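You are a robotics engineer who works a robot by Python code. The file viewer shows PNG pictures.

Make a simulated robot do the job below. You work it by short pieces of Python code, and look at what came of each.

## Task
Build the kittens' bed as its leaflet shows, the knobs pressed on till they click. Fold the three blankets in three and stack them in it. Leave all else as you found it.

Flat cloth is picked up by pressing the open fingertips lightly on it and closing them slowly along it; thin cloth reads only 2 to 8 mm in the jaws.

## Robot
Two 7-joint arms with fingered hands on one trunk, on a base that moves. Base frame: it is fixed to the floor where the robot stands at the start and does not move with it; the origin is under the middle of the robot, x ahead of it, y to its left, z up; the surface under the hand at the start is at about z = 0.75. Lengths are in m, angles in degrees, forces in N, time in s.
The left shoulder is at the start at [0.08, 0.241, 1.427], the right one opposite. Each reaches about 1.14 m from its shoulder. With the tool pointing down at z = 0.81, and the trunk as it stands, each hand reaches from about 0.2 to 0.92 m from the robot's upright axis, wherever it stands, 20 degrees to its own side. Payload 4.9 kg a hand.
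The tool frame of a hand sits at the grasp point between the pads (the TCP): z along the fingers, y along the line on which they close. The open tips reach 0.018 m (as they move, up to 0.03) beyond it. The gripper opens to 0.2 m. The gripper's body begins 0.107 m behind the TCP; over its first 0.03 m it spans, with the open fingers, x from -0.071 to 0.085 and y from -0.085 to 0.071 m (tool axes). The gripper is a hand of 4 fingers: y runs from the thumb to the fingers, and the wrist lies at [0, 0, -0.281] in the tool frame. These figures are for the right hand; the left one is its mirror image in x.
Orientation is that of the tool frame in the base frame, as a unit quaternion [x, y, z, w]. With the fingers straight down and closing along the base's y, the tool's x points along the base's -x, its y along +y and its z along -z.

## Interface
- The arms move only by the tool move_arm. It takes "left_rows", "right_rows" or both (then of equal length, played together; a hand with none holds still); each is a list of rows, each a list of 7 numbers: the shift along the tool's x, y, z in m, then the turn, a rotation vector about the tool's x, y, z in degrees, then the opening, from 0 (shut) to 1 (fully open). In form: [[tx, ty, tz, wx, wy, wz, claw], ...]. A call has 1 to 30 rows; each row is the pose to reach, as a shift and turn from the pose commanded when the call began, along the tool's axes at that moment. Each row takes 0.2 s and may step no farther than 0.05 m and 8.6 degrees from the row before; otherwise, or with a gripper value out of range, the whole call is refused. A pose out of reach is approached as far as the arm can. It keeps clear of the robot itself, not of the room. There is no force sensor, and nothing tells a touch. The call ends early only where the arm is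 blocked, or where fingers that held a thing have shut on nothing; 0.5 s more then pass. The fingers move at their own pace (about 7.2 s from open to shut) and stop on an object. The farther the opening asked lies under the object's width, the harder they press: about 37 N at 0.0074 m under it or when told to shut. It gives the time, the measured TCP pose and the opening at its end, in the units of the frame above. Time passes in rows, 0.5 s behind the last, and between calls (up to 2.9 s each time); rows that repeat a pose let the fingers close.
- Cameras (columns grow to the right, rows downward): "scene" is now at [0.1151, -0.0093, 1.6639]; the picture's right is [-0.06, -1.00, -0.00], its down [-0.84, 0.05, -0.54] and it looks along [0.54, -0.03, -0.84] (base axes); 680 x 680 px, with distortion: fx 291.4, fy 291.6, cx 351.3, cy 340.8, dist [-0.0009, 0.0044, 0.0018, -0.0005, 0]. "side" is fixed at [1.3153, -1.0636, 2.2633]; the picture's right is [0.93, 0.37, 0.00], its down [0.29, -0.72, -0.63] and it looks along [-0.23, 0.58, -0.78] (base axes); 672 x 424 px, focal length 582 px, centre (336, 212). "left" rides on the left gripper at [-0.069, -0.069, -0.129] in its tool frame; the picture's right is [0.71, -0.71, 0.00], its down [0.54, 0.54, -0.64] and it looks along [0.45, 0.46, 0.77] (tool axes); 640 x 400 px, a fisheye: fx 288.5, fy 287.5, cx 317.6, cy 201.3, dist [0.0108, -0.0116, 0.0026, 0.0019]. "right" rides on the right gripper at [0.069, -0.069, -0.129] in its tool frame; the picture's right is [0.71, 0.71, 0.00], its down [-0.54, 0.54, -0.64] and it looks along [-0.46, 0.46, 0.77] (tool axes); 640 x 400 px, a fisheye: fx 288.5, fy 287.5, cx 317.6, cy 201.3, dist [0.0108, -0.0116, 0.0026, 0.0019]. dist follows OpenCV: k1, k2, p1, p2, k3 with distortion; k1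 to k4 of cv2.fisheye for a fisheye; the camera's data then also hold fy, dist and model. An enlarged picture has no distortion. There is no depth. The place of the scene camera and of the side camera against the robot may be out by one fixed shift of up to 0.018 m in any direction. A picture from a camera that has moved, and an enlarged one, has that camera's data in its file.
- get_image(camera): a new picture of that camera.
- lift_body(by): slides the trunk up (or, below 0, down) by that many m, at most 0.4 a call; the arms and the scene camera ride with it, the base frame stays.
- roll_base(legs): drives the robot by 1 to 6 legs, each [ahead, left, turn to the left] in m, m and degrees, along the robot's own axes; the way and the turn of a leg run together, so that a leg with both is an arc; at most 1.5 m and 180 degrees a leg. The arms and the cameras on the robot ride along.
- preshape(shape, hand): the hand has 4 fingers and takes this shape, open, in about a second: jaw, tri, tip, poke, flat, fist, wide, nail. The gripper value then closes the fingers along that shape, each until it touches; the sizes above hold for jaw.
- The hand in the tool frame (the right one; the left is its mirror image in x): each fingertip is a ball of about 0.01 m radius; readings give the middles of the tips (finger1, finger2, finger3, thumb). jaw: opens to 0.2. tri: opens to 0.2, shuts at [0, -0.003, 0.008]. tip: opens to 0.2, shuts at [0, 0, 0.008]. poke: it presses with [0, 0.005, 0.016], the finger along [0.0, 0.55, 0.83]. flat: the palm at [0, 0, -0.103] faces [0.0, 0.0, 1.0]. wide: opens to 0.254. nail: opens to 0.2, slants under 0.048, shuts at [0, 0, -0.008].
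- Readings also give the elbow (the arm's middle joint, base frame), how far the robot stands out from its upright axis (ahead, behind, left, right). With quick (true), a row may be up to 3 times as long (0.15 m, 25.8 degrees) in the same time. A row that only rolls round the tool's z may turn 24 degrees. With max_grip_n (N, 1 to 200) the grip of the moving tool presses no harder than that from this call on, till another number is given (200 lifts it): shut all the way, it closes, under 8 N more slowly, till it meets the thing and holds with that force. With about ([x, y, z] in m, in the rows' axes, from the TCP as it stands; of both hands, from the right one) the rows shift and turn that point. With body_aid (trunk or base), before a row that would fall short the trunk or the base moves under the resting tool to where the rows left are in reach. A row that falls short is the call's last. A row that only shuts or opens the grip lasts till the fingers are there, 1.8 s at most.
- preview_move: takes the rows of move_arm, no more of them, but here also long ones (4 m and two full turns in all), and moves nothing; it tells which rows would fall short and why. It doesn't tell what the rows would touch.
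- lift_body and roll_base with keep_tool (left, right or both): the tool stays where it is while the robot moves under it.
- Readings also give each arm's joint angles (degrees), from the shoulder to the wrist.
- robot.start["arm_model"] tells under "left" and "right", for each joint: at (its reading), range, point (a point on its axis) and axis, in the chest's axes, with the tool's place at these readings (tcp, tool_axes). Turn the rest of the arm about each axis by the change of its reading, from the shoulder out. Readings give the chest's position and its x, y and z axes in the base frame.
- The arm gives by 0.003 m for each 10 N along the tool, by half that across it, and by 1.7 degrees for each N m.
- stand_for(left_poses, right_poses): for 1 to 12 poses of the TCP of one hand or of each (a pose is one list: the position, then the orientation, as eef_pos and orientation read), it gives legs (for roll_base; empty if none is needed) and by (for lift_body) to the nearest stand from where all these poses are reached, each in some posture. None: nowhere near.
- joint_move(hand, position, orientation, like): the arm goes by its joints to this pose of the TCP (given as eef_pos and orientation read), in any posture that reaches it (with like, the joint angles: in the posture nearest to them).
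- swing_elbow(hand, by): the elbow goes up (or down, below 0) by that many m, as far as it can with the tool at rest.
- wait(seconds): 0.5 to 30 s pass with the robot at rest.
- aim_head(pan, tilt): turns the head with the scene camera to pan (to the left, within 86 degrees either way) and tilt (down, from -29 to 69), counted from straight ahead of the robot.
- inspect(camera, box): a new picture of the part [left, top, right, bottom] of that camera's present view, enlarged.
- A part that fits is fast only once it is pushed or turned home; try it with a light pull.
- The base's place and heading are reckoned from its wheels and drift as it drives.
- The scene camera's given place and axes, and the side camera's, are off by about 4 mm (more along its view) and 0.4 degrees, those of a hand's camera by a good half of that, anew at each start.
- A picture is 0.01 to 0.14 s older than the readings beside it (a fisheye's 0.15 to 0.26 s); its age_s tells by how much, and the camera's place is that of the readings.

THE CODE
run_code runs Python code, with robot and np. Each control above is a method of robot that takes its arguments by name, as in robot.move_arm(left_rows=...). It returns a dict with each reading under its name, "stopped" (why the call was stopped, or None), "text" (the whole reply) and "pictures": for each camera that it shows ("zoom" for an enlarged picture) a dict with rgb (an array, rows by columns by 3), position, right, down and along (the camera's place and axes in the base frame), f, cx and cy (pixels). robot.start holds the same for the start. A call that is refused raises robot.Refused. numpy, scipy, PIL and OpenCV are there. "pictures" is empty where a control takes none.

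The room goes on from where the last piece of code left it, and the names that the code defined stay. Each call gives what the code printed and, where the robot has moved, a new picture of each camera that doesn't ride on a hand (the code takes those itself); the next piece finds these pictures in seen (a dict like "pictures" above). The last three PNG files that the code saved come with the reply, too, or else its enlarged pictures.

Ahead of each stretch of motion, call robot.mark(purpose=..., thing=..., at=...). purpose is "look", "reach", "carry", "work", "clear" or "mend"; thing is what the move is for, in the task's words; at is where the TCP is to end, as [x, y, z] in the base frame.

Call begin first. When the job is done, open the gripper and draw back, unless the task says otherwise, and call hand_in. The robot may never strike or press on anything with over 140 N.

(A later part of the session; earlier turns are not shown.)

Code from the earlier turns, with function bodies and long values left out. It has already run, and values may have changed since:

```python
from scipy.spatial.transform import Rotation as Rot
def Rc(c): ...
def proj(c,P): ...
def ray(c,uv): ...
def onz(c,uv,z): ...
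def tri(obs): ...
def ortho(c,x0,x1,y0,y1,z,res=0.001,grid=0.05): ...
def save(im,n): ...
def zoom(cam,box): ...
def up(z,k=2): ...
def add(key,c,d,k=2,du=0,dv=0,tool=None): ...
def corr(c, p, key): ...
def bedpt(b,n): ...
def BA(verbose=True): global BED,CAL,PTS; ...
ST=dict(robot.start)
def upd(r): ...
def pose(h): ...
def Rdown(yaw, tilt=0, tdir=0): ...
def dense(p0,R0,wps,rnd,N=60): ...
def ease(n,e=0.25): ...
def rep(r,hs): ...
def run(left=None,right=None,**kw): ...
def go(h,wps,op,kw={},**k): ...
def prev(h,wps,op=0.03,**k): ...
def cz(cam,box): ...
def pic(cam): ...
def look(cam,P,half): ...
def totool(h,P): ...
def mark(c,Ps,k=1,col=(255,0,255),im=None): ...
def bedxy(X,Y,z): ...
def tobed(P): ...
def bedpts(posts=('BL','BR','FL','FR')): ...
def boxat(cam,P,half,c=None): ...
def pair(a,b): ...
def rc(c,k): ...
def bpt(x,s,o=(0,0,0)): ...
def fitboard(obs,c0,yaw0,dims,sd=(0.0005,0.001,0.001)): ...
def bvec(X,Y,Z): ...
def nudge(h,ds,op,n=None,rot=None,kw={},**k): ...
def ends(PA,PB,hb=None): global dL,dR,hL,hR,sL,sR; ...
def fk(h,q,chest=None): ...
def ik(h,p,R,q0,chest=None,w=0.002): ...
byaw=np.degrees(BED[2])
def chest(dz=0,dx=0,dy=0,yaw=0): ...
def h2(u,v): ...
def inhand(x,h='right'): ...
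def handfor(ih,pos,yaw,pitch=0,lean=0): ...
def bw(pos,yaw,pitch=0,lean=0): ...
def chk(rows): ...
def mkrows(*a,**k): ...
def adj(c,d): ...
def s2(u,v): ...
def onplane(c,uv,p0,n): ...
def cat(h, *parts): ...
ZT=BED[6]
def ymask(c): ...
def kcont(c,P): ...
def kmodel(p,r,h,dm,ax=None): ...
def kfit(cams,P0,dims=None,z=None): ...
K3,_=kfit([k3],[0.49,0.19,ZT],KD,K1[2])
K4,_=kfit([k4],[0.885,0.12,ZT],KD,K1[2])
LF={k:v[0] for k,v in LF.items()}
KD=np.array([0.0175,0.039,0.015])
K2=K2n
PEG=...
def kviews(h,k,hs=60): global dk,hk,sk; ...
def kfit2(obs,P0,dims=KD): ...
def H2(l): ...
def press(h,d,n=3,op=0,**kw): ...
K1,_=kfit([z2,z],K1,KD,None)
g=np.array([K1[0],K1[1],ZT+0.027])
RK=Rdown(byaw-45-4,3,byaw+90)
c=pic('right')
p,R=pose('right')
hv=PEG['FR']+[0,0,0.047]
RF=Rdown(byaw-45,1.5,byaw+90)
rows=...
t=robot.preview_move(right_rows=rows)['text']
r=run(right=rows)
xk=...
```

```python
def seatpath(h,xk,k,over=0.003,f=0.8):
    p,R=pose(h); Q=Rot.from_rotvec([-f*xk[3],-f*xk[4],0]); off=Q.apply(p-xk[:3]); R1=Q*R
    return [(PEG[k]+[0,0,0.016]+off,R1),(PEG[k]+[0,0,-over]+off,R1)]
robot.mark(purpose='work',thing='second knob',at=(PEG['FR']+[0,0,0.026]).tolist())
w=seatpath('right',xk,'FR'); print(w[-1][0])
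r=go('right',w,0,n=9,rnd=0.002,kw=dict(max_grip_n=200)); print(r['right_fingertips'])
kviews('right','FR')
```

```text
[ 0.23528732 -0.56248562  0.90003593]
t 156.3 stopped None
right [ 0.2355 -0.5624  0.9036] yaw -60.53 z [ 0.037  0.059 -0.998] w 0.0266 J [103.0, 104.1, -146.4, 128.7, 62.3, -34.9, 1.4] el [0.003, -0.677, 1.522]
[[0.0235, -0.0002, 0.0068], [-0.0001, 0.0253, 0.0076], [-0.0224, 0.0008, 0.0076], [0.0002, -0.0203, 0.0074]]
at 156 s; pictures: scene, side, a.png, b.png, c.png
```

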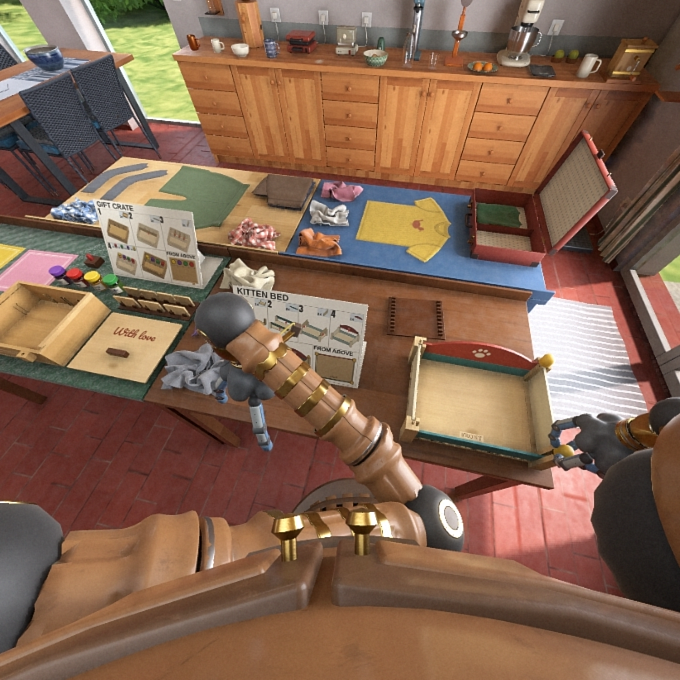

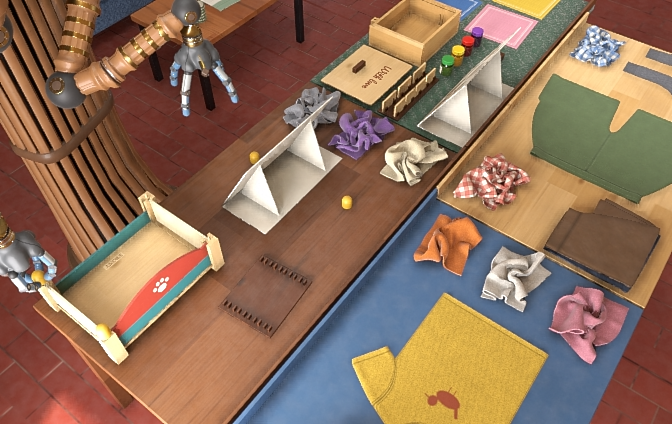

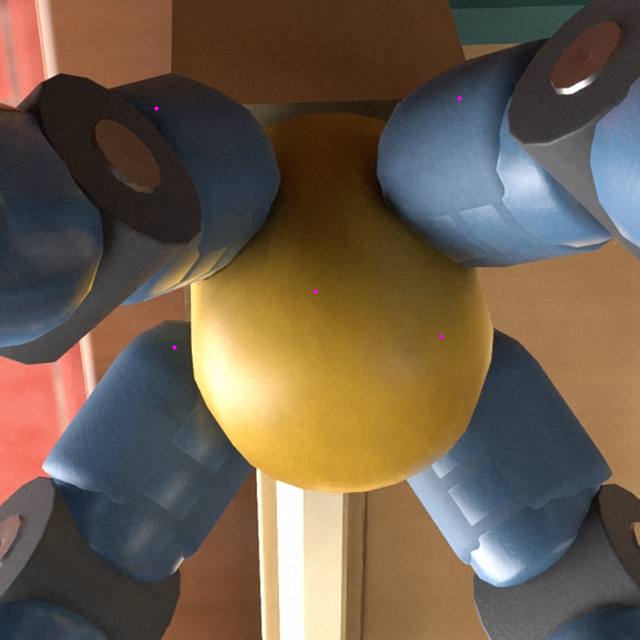

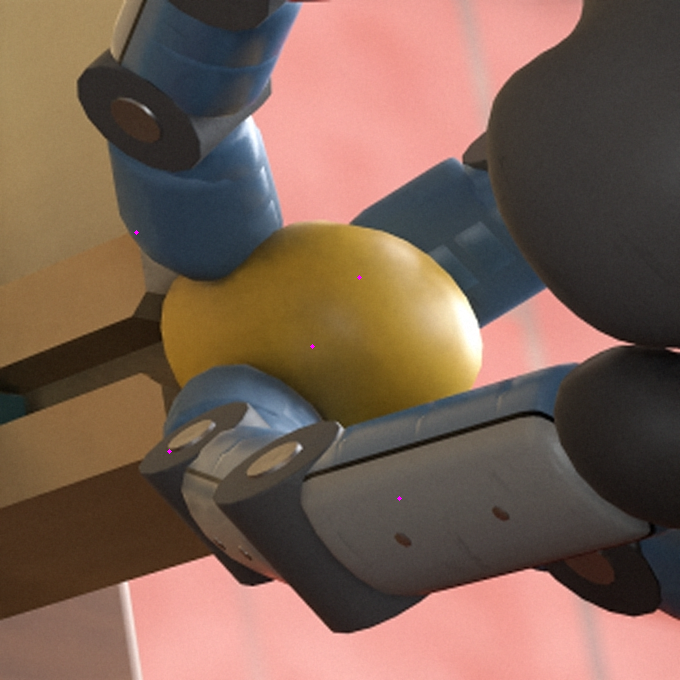

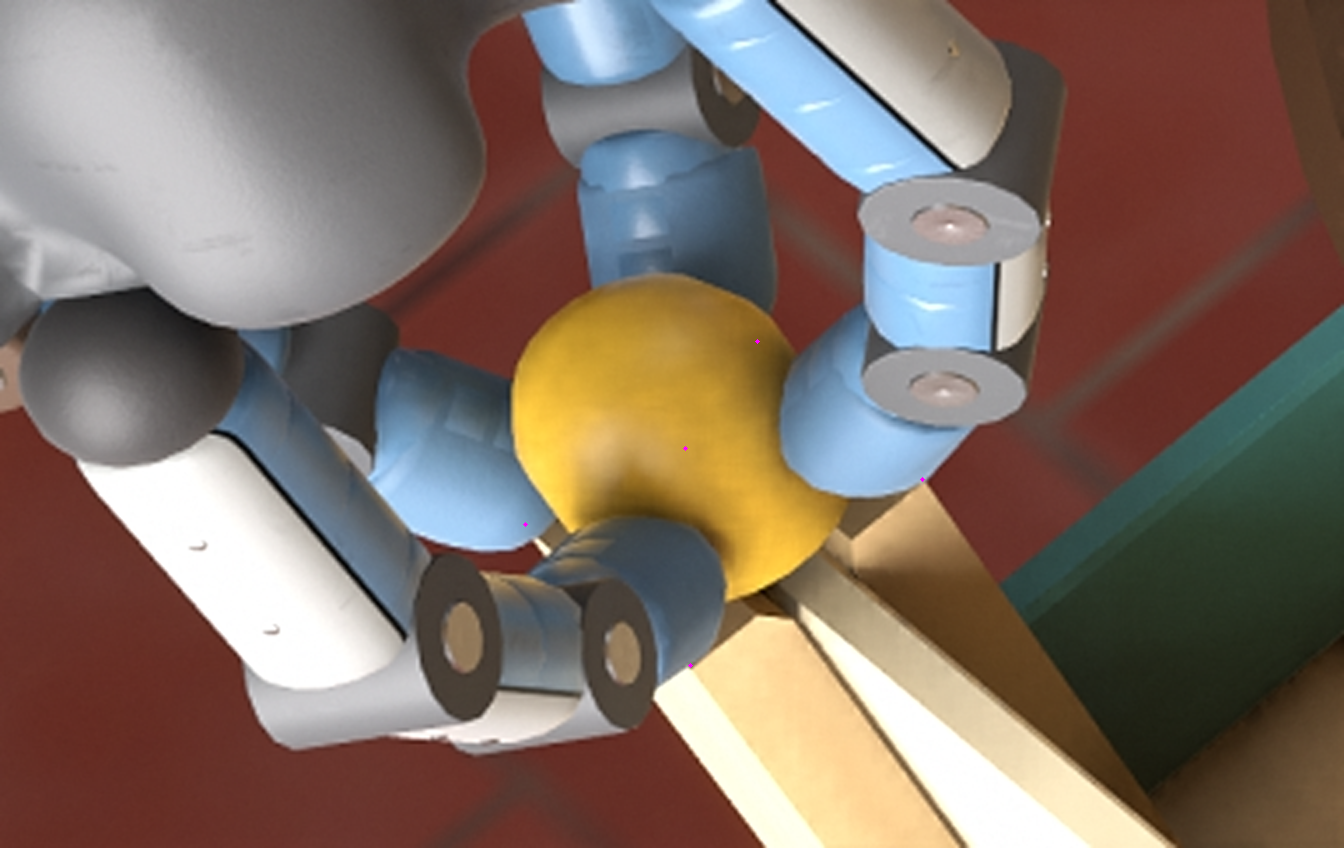

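```python
r=press('right',0.009,n=4); zs=ST['right_eef_pos'][2]
r=press('right',-0.0165,n=4)
if ST['right_eef_pos'][2]-zs<0.002:
    robot.mark(purpose='clear',thing='second knob',at=(PEG['FR']+[0,0,0.09]).tolist())
    r=run(right=[[0,0,0,0,0,0,0.05/0.2]])
kviews('right','FR')
```

```text
cmd 0.009 z [0.2357, -0.5626, 0.9015] dz -0.0021 tips z 0.0072 w 0.0272 None
cmd -0.0165 z [0.236, -0.562, 0.9052] dz 0.0037 tips z 0.0075 w 0.0269 None
at 159 s; pictures: scene, side, a.png, b.png, c.png
```

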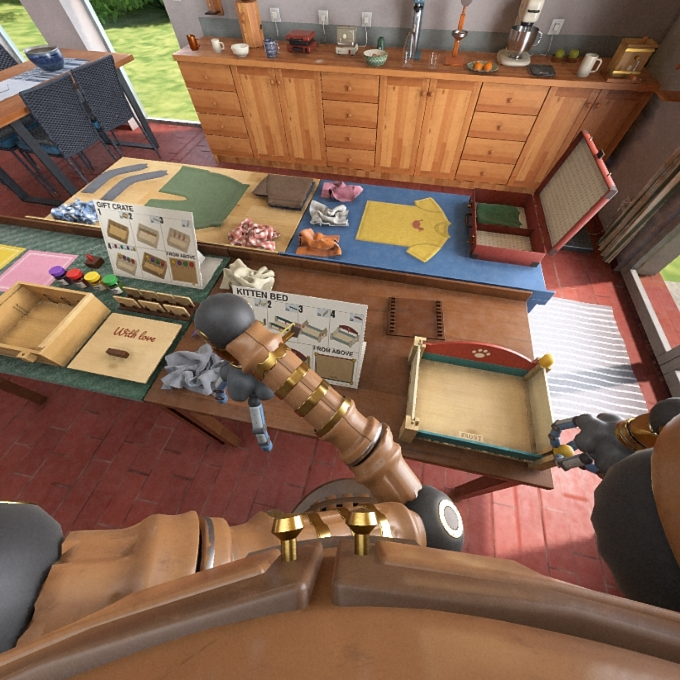

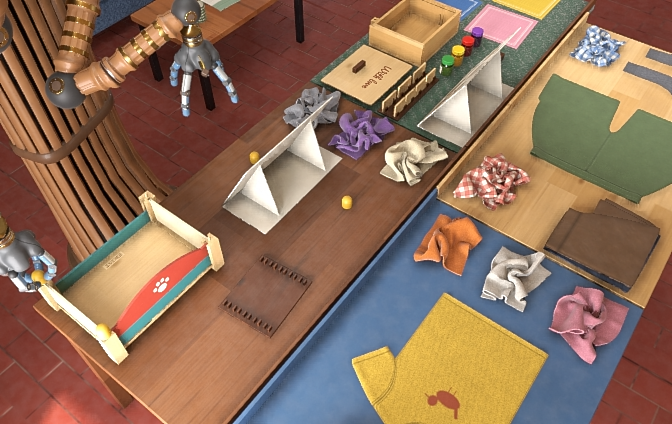

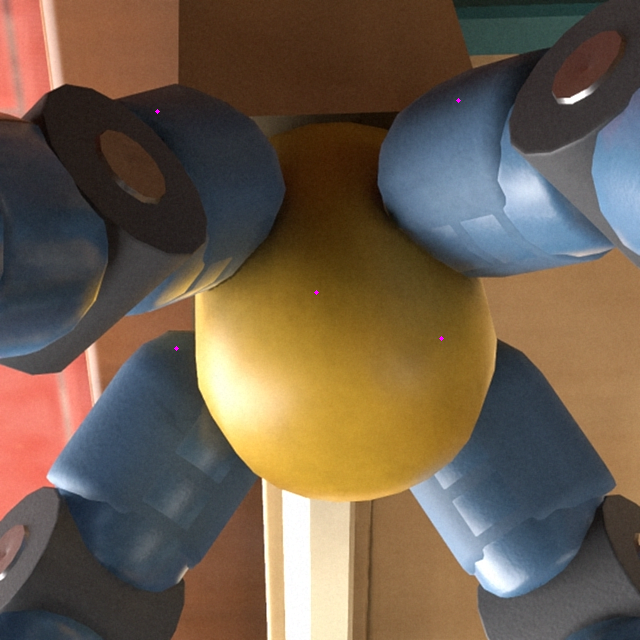

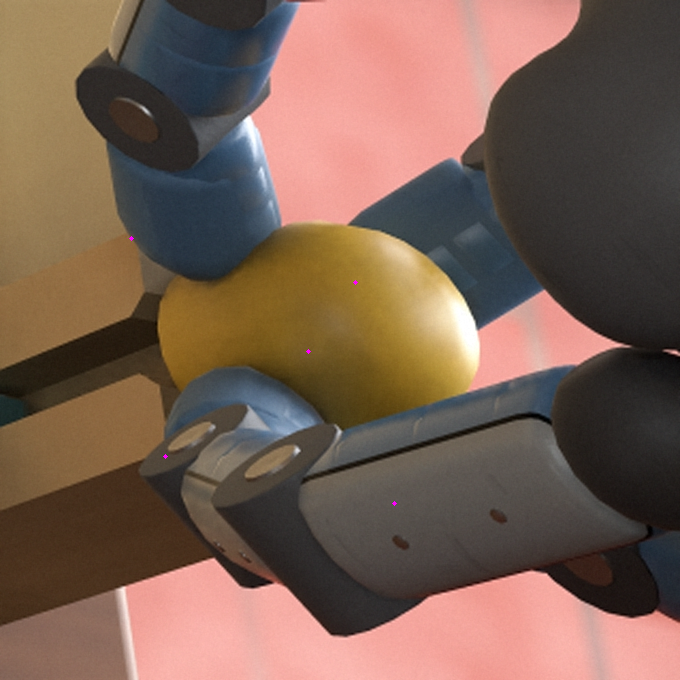

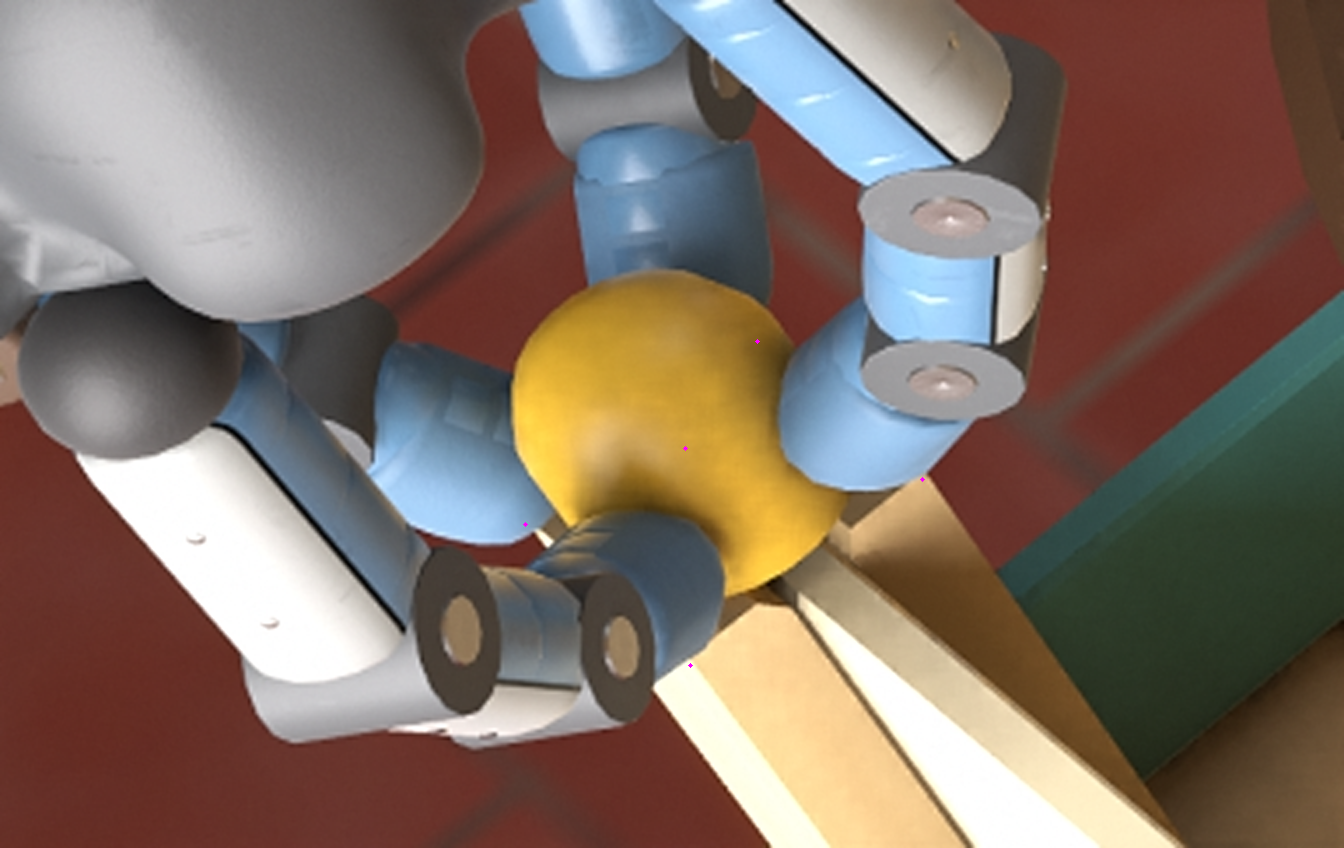

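```python
robot.mark(purpose='clear',thing='second knob',at=(PEG['FR']+[0.06,0,0.12]).tolist())
r=press('right',0.004,n=2)
r=run(right=[[0,0,0,0,0,0,0.05/0.2]])
p,R=pose('right')
r=go('right',[(p+[0.002,0,0.04],R),([0.33,-0.53,1.0],Rdown(-60))],0.05,n=8)
ql=np.array(ST['left_joint angles'])
for yaw in(-150,-60,30):
    for sg in(1,-1):
        q,e=ik('left',np.array([K3[0]-0.03,K3[1],0.92]),Rdown(yaw),np.array([60,55,-100,115,55*sg,-80,0.]));print(yaw,sg,q,e,fk('left',q)[2][3].round(2))
sR=look('scene',[PEG['FR']],25); sL=look('scene',[PEG['FL']],25)
save(pair(mark(sL,bedpts()),mark(sR,bedpts())),'b.png')
```

```text
cmd 0.004 z [0.2355, -0.5624, 0.9027] dz -0.0025 tips z 0.0075 w 0.0269 None
t 160.4 stopped None
right [ 0.2359 -0.562   0.9042] yaw -60.37 z [ 0.037  0.059 -0.998] w 0.0532 J [103.7, 103.6, -145.8, 128.8, 62.3, -35.6, 0.8] el [-0.002, -0.676, 1.519]
t 162.6 stopped None
right [ 0.33   -0.5305  0.9999] yaw -60.00 z [ 0.001  0.002 -1.   ] w 0.0524 J [95.3, 110.4, -131.9, 134.2, 74.9, -46.1, 7.2] el [0.071, -0.671, 1.576]
-150 1 [  61.   59. -110.  124.   54.  -93.    8.] 0.0 [0.29 0.55 1.2 ]
-150 -1 [  71.   30.  -99.  124.   34. -115.  -15.] 0.0 [0.19 0.43 1.06]
-60 1 [  71.   30.  -99.  124.   34. -115.   75.] 0.0 [0.19 0.43 1.06]
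-60 -1 [  71.   30.  -99.  124.   34. -115.   75.] 0.0 [0.19 0.43 1.06]
30 1 [  91.  -30.  -81.  124.  -34. -115.   93.] 0.0 [0.12 0.02 1.06]
30 -1 [  27.  106. -144.  124. -110.   38.   39.] 0.0 [0.48 0.42 1.54]
at 163 s; pictures: scene, side, b.png
```

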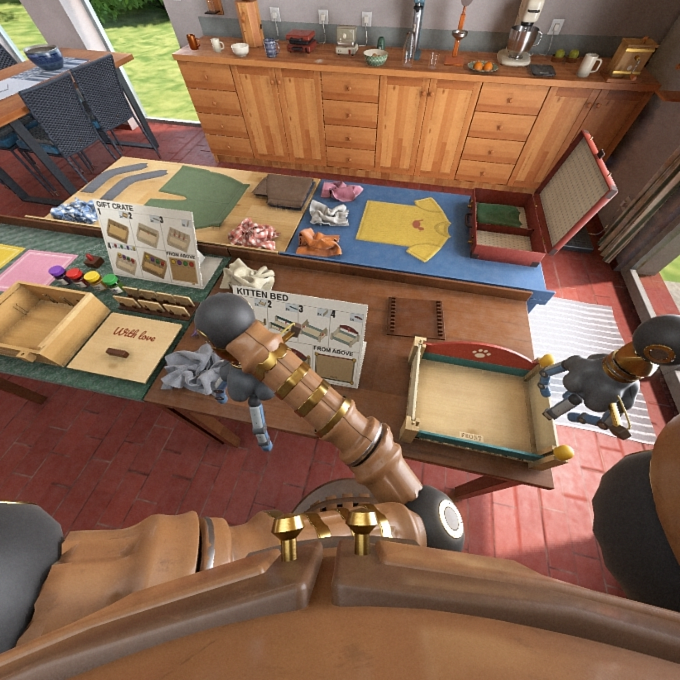

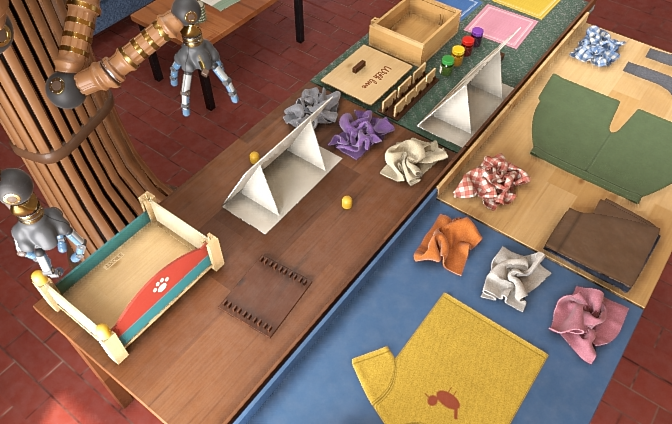

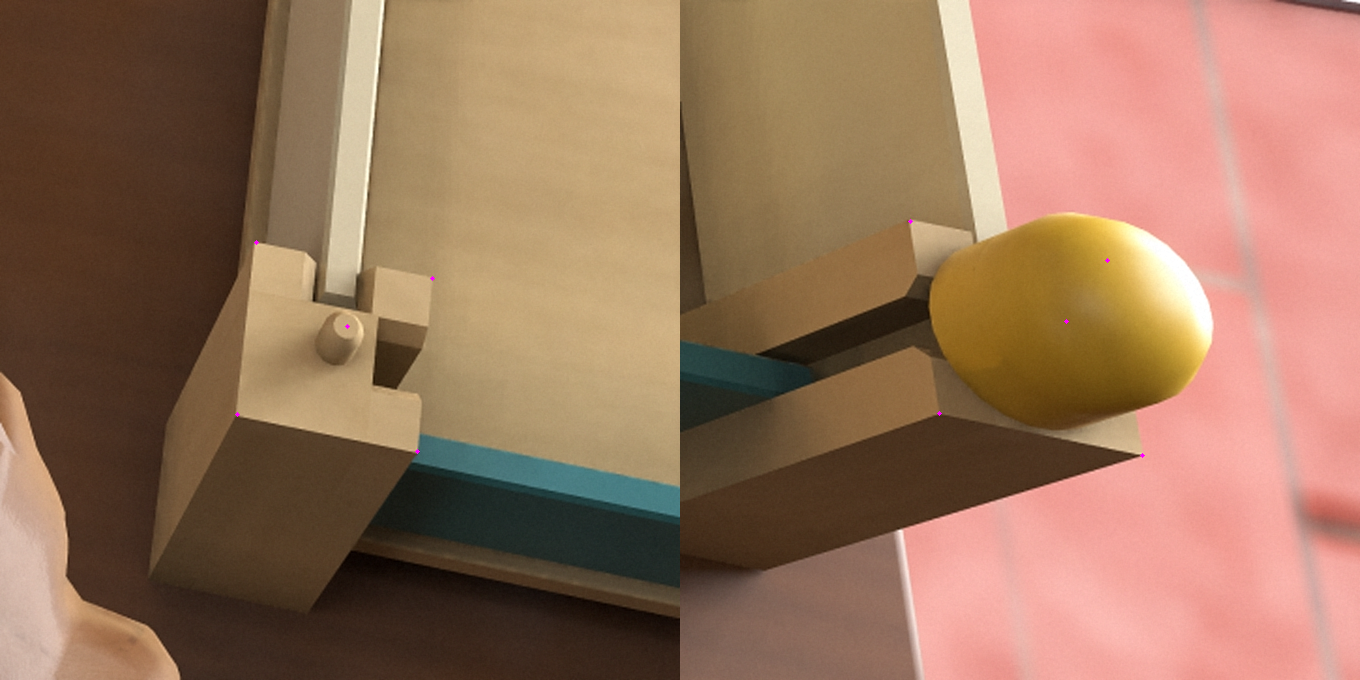

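```python
def leafdist(P):
    # rough distance to the leaflet's sheet
    b=tobed(P); s=np.clip(((b[:,0]+0.014)*0.5+(b[:,2]-0.75)*0.866),0,0.303)
    q=np.stack([-0.014+0.5*s,np.clip(b[:,1],0.369,0.789),0.75+0.866*s],1); return np.linalg.norm(b-q,axis=1)
for tp in([0.44,0.19,1.0],[0.42,0.2,1.05]):
    q1,e=ik('left',np.array(tp),Rdown(-150),np.array([60,59,-110,124,54,-93,8.]));print(q1,e)
    for t in np.linspace(0,1,9):
        P,Rq,pts=fk('left',ql+(q1-ql)*t); tips=P+Rq.apply([[.12,0,.018],[-.12,0,.018],[0,.12,.018],[0,-.12,.018]])
        print(P.round(2),Rq.apply([0,0,1]).round(2),'elbow',pts[3].round(2),'tip zmin',tips[:,2].min().round(2),'leaf',leafdist(tips).min().round(2))
```

```text
[  63.   63. -105.  136.   60. -100.   14.] 0.0
[0.37 0.16 1.05] [ 0. -0. -1.] elbow [ 0.1  -0.11  1.17] tip zmin 1.03 leaf 0.2
[0.45 0.18 1.05] [ 0.23  0.08 -0.97] elbow [ 0.09 -0.04  1.09] tip zmin 1.01 leaf 0.15
[0.5  0.18 1.06] [ 0.42  0.08 -0.9 ] elbow [0.09 0.06 1.04] tip zmin 1.0 leaf 0.12
[0.54 0.16 1.07] [ 0.53  0.01 -0.85] elbow [0.1  0.16 1.01] tip zmin 1.0 leaf 0.11
[0.55 0.13 1.06] [ 0.55 -0.09 -0.83] elbow [0.13 0.27 1.  ] tip zmin 0.98 leaf 0.11
[0.54 0.11 1.05] [ 0.48 -0.17 -0.86] elbow [0.16 0.37 1.02] tip zmin 0.97 leaf 0.09
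[0.51 0.11 1.02] [ 0.35 -0.18 -0.92] elbow [0.2  0.45 1.07] tip zmin 0.96 leaf 0.08
[0.48 0.14 1.  ] [ 0.19 -0.12 -0.97] elbow [0.25 0.52 1.14] tip zmin 0.96 leaf 0.11
[0.44 0.19 1.  ] [ 0.01  0.01 -1.  ] elbow [0.29 0.57 1.23] tip zmin 0.98 leaf 0.15
[  64.   65. -100.  142.   67. -103.   17.] 0.0
[0.37 0.16 1.05] [ 0. -0. -1.] elbow [ 0.1  -0.11  1.17] tip zmin 1.03 leaf 0.2
[0.44 0.18 1.05] [ 0.24  0.08 -0.97] elbow [ 0.09 -0.04  1.09] tip zmin 1.01 leaf 0.15
[0.5  0.19 1.06] [ 0.43  0.07 -0.9 ] elbow [0.09 0.06 1.03] tip zmin 1.01 leaf 0.13
[0.54 0.17 1.08] [ 0.55 -0.01 -0.84] elbow [0.11 0.17 1.  ] tip zmin 1.01 leaf 0.12
[0.55 0.14 1.08] [ 0.57 -0.11 -0.82] elbow [0.13 0.28 1.  ] tip zmin 1.0 leaf 0.13
[0.53 0.12 1.07] [ 0.5  -0.2  -0.84] elbow [0.16 0.38 1.03] tip zmin 1.0 leaf 0.12
[0.5  0.12 1.06] [ 0.36 -0.22 -0.91] elbow [0.21 0.47 1.08] tip zmin 0.99 leaf 0.12
[0.46 0.15 1.05] [ 0.19 -0.15 -0.97] elbow [0.25 0.54 1.16] tip zmin 1.0 leaf 0.15
[0.42 0.19 1.05] [-0.   -0.01 -1.  ] elbow [0.29 0.58 1.25] tip zmin 1.03 leaf 0.2
at 163 s; pictures: none, as the robot has not moved
```

```python
robot.mark(purpose='reach',thing='third knob',at=[K3[0],K3[1],ZT+0.027])
RBL=Rdown(byaw-135)
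r=upd(robot.joint_move(hand='left',position=[0.43,0.19,1.03],orientation=RBL.as_quat().tolist(),like=[63,64,-103,139,63,-101,15])); rep(r,['left'])
c=pic('left'); save(mark(c,[K3,K4]+list(LF.values()),2),'a.png')
z2=cz('scene',[220,270,380,430]); save(mark(z2,[K3,K4]+list(LF.values()),2),'b.png')
```

```text
t 172.0 stopped None
left [0.43   0.1895 1.0304] yaw -150.20 z [-0.002 -0.001 -1.   ] w 0.1999 J [62.0, 68.7, -104.1, 139.6, 65.7, -97.4, 18.4] el [0.309, 0.587, 1.275]
at 172 s; pictures: scene, side, a.png, b.png
```

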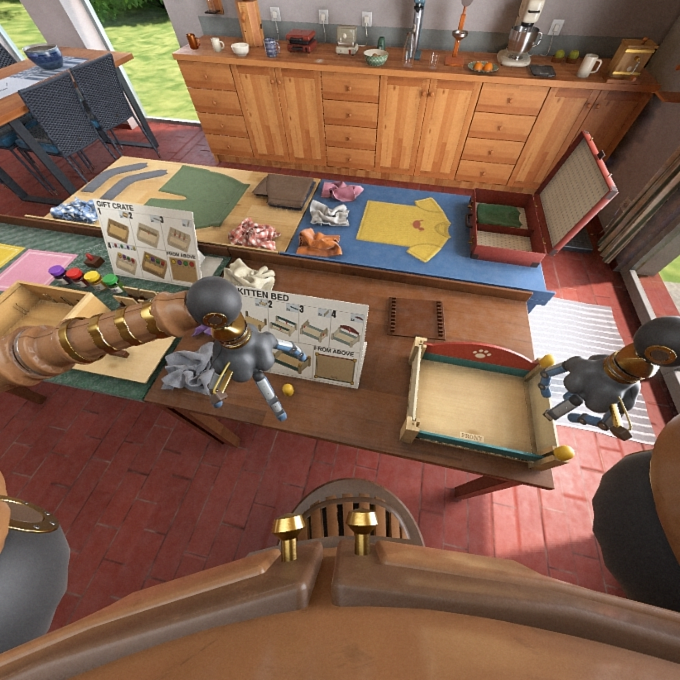

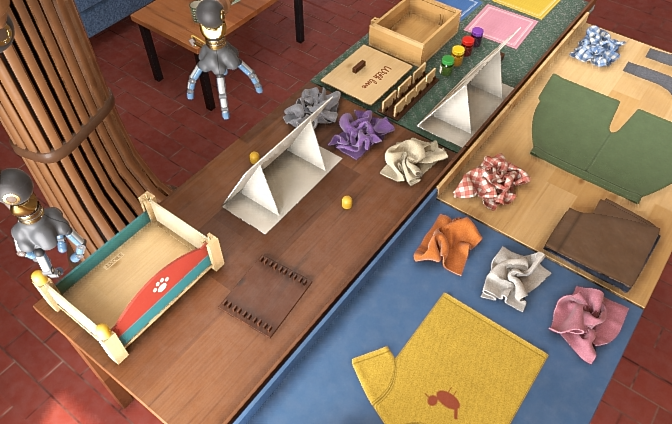

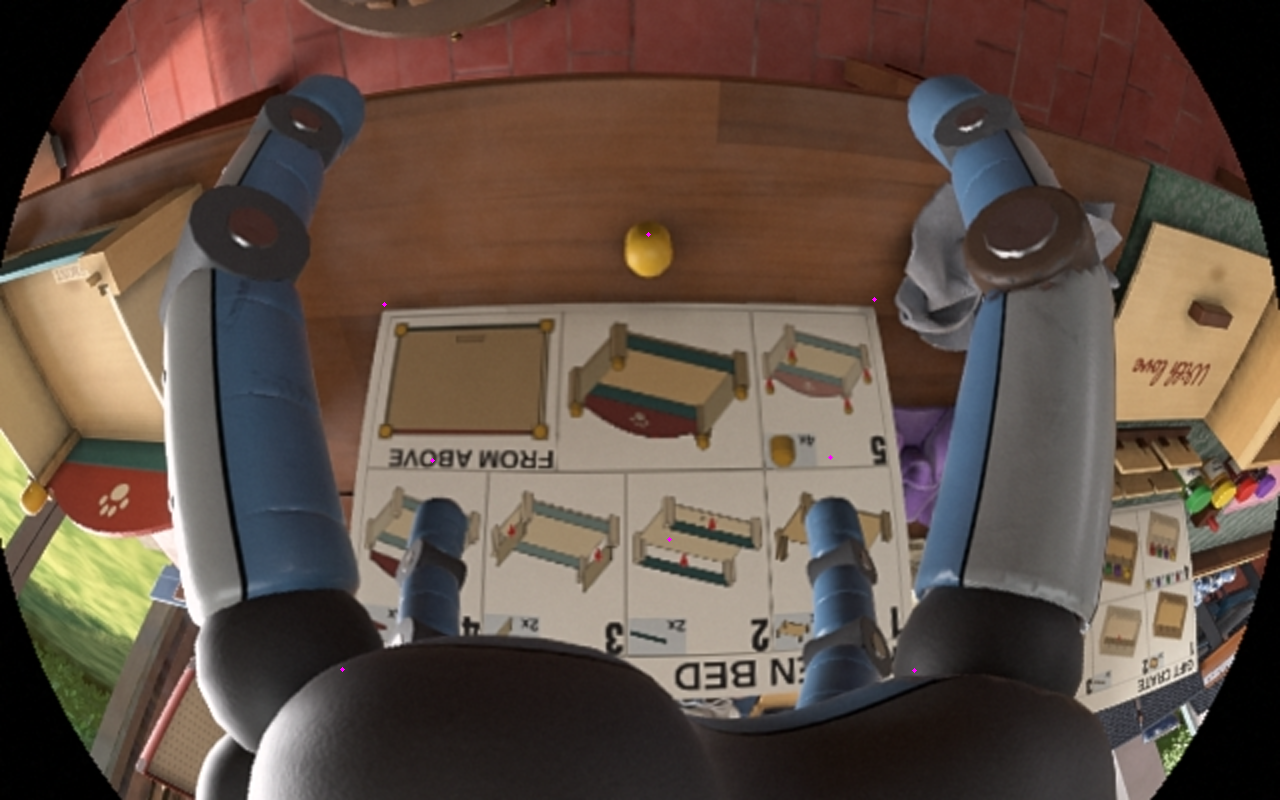

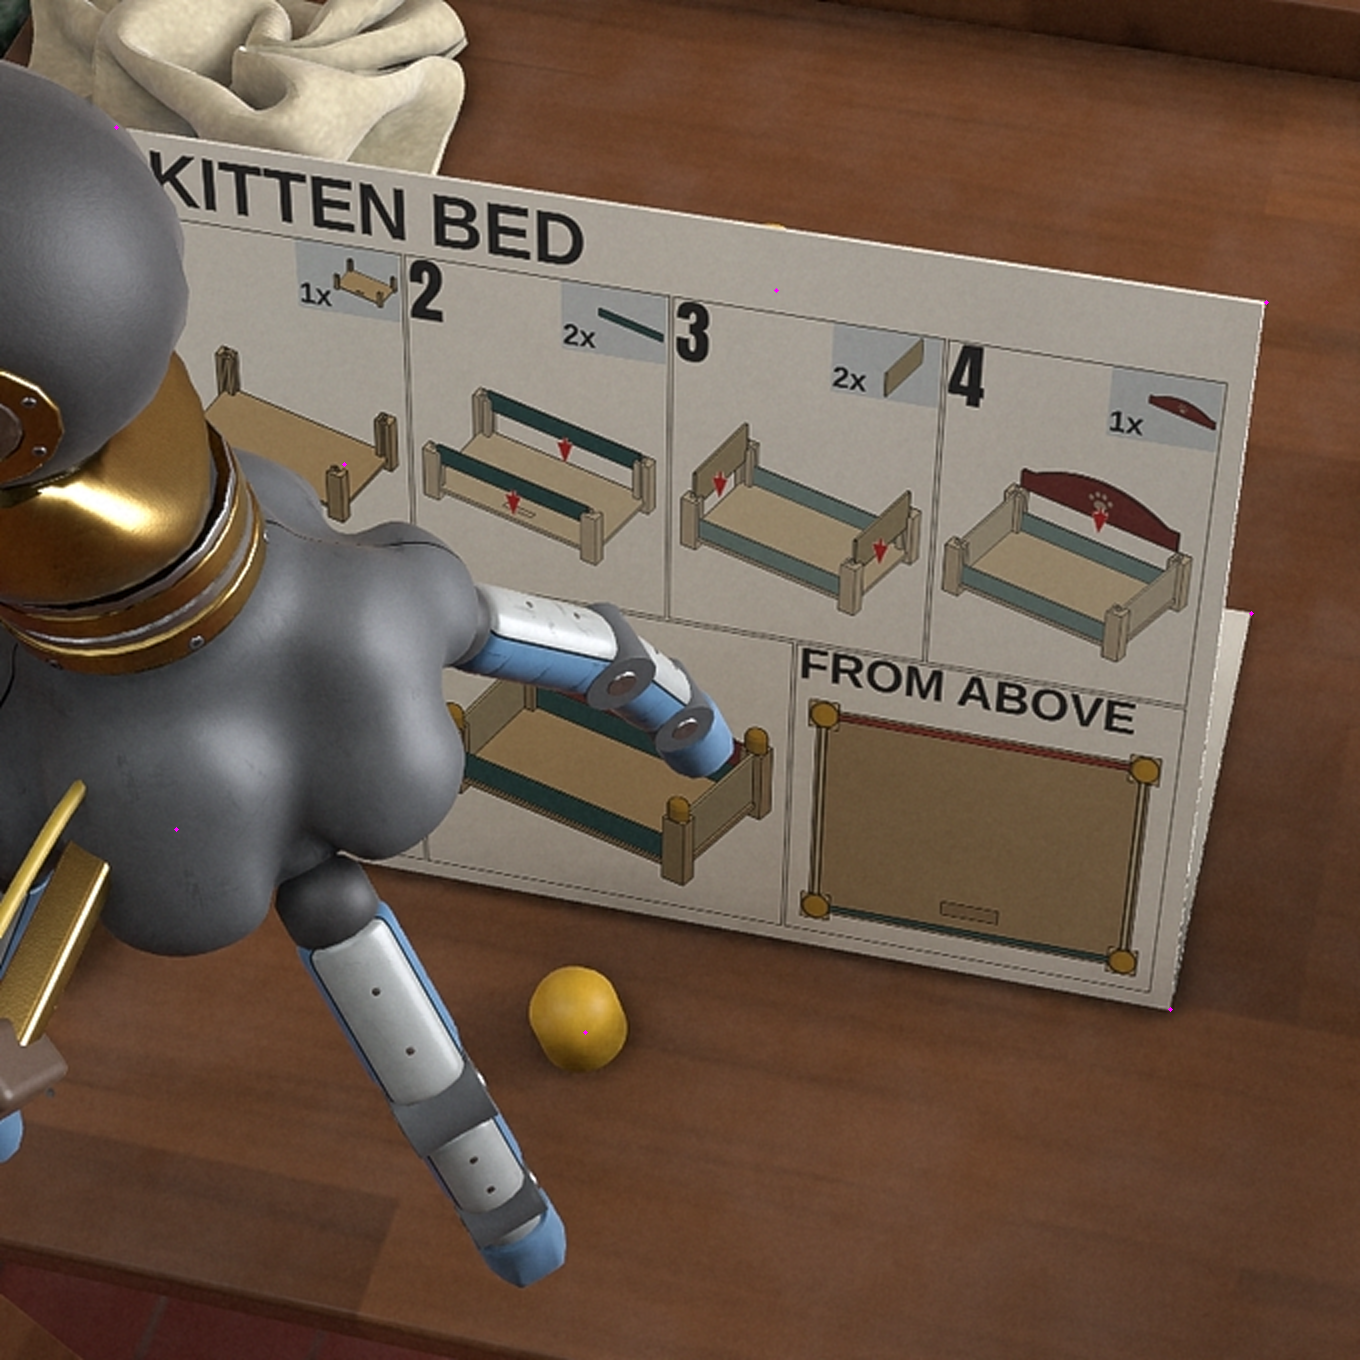

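```python
zk=look('scene',[K3+[0,0,0.02]],14); zh=boxat('left',[K3+[0,0,0.02]],35)
K3,_=kfit([zk],K3,KD,K2[2]); K3h,_=kfit([zh],K3,KD,K2[2])
g=np.array([K3[0],K3[1],ZT+0.027])
r=go('left',[(g+bvec(-0.015,0,0.13),RBL),(g+[0,0,0.04],RBL)],0.05,n=26,e=0.3)
c=pic('left'); save(mark(c,kmodel(K3,*KD)[::3],2),'a.png')
```

```text
[0.5099 0.1774 0.7459] [0.0175 0.039  0.015 ] rms 0.78
[0.5177 0.1763 0.7459] [0.0175 0.039  0.015 ] rms 0.88
t 177.7 stopped None
left [0.5098 0.1783 0.8137] yaw -150.20 z [-0.002  0.001 -1.   ] w 0.0498 J [57.1, 58.1, -117.4, 110.9, 50.0, -79.8, 5.2] el [0.312, 0.532, 1.195]
at 178 s; pictures: scene, side, a.png
```

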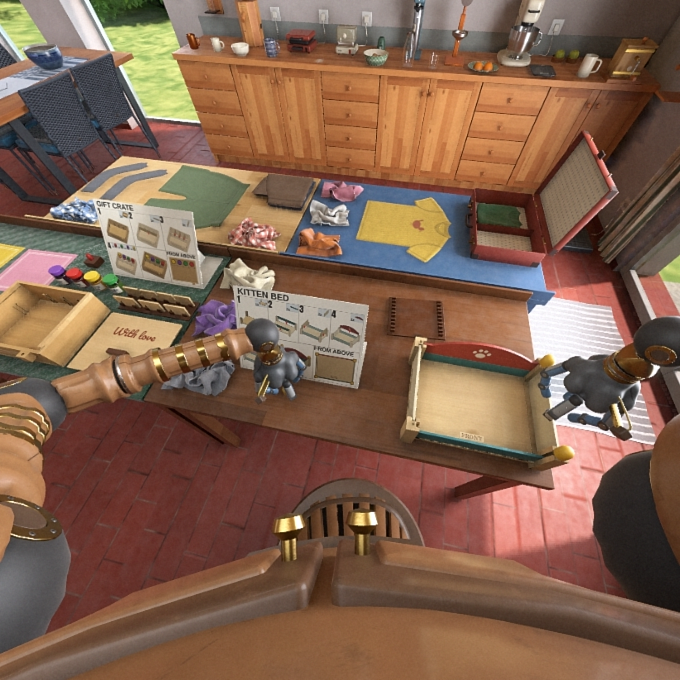

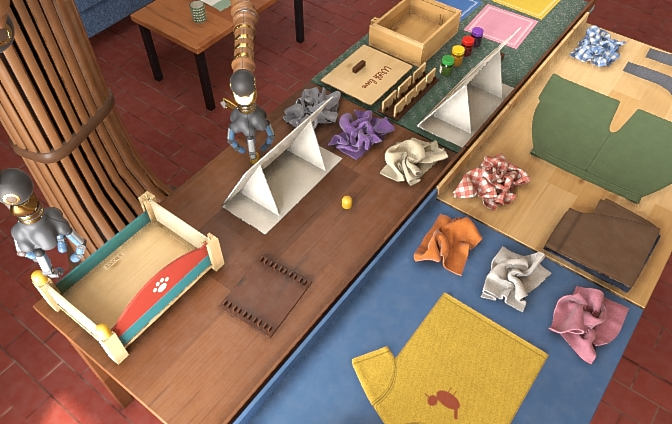

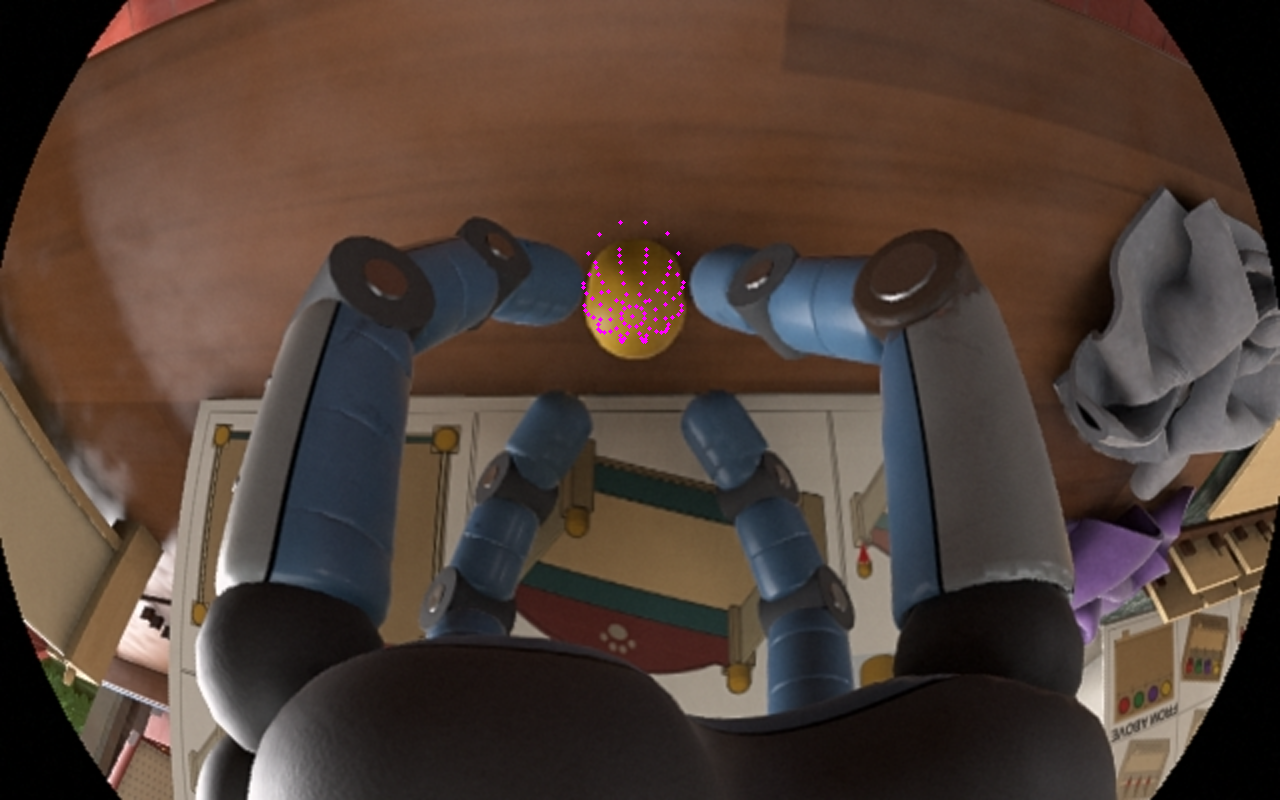

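```python
zh2=boxat('left',[K3+[0,0,0.02]],50)
r=go('left',[(g+bvec(0.0005,0,0),RBL)],0.05,n=8)
zh3=boxat('left',[K3+[0,0,0.02]],55); save(mark(zh3,kmodel(K3,*KD)[::3],1),'a.png')
if np.linalg.norm(pose('left')[0]-g)<0.003:
    r=run(left=[[0,0,0,0,0,0,0]],max_grip_n=20); print(r['left_fingertips'])
p,R=pose('left')
hv=PEG['FL']+[0,0,0.047]; RF=Rdown(byaw-135)
rows=mkrows('left',[(p+bvec(-0.003,0,0.04),R),(bedxy(-0.10,0.50,0.88),R),(hv+bvec(0,0.06,0.025),RF),(hv,RF)],0,n=22,rnd=0.016,e=0.3);chk(rows)
t=robot.preview_move(left_rows=rows)['text'];print(t)
print(ik('left',hv,RF,np.array(ST['left_joint angles'])))
```

```text
t 179.7 stopped None
left [0.5107 0.1771 0.7734] yaw -150.20 z [-0.002  0.001 -1.   ] w 0.0498 J [56.2, 56.2, -119.6, 106.1, 48.1, -76.1, 4.2] el [0.31, 0.52, 1.181]
t 181.2 stopped None
left [0.5108 0.177  0.7734] yaw -150.20 z [-0.002  0.001 -1.   ] w 0.0308 J [56.2, 56.2, -119.6, 106.1, 48.1, -76.1, 4.2] el [0.31, 0.52, 1.181]
[[-0.0238, -0.0009, 0.0073], [-0.0011, 0.0236, 0.0073], [0.0233, 0.0006, 0.0069], [0.0001, -0.024, 0.0074]]
step 0.031 0.0
every row is in reach
left fingertips at the last pose, as now bent (base frame): [[0.315, -0.205, 0.916], [0.347, -0.215, 0.917], [0.356, -0.183, 0.917], [0.324, -0.173, 0.916]]
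(array([  1.,  53., -95., 110.,  53., -98.,  48.]), 0.0)
at 181 s; pictures: scene, side, a.png
```

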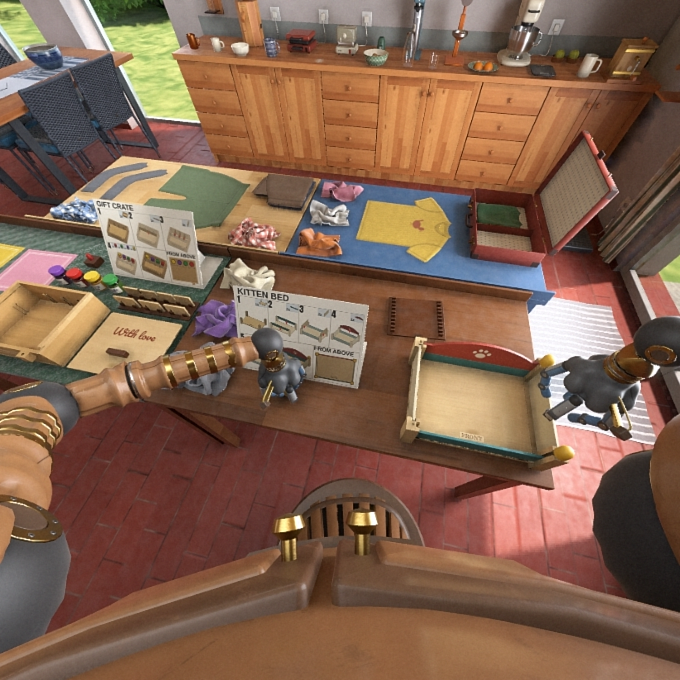

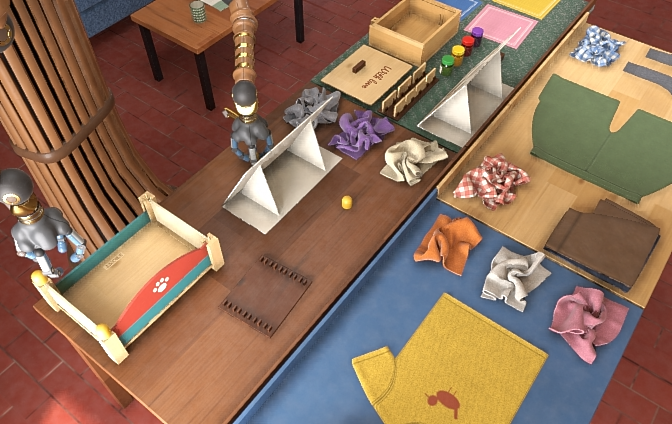

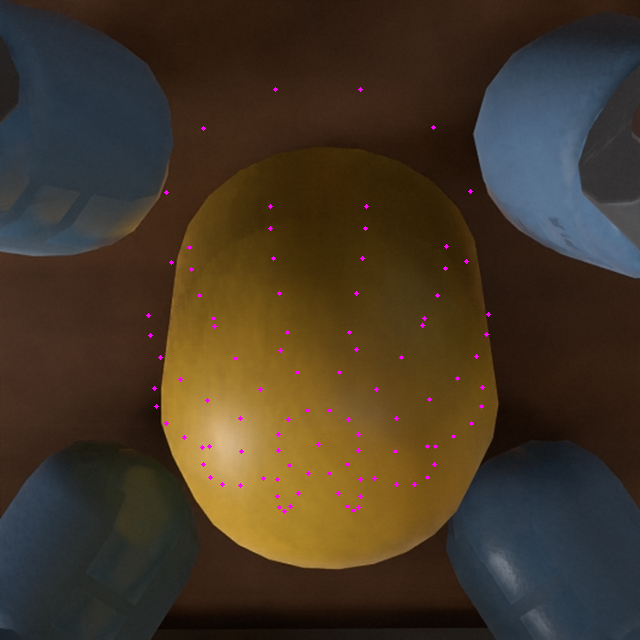

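```python
robot.mark(purpose='carry',thing='third knob',at=(PEG['FL']+[0,0,0.028]).tolist())
r=run(left=rows);print(r['left_fingertips'])
kviews('left','FL')
```

```text
t 186.0 stopped None
left [ 0.3357 -0.1945  0.9231] yaw -150.68 z [ 0.006 -0.    -1.   ] w 0.0308 J [1.7, 52.0, -95.7, 111.3, 51.9, -98.6, 47.8] el [0.431, 0.21, 1.168]
[[-0.0226, -0.0001, 0.0066], [0.0003, 0.0227, 0.007], [0.0232, 0.0003, 0.0088], [0.0001, -0.024, 0.0074]]
at 186 s; pictures: scene, side, a.png, b.png, c.png
```

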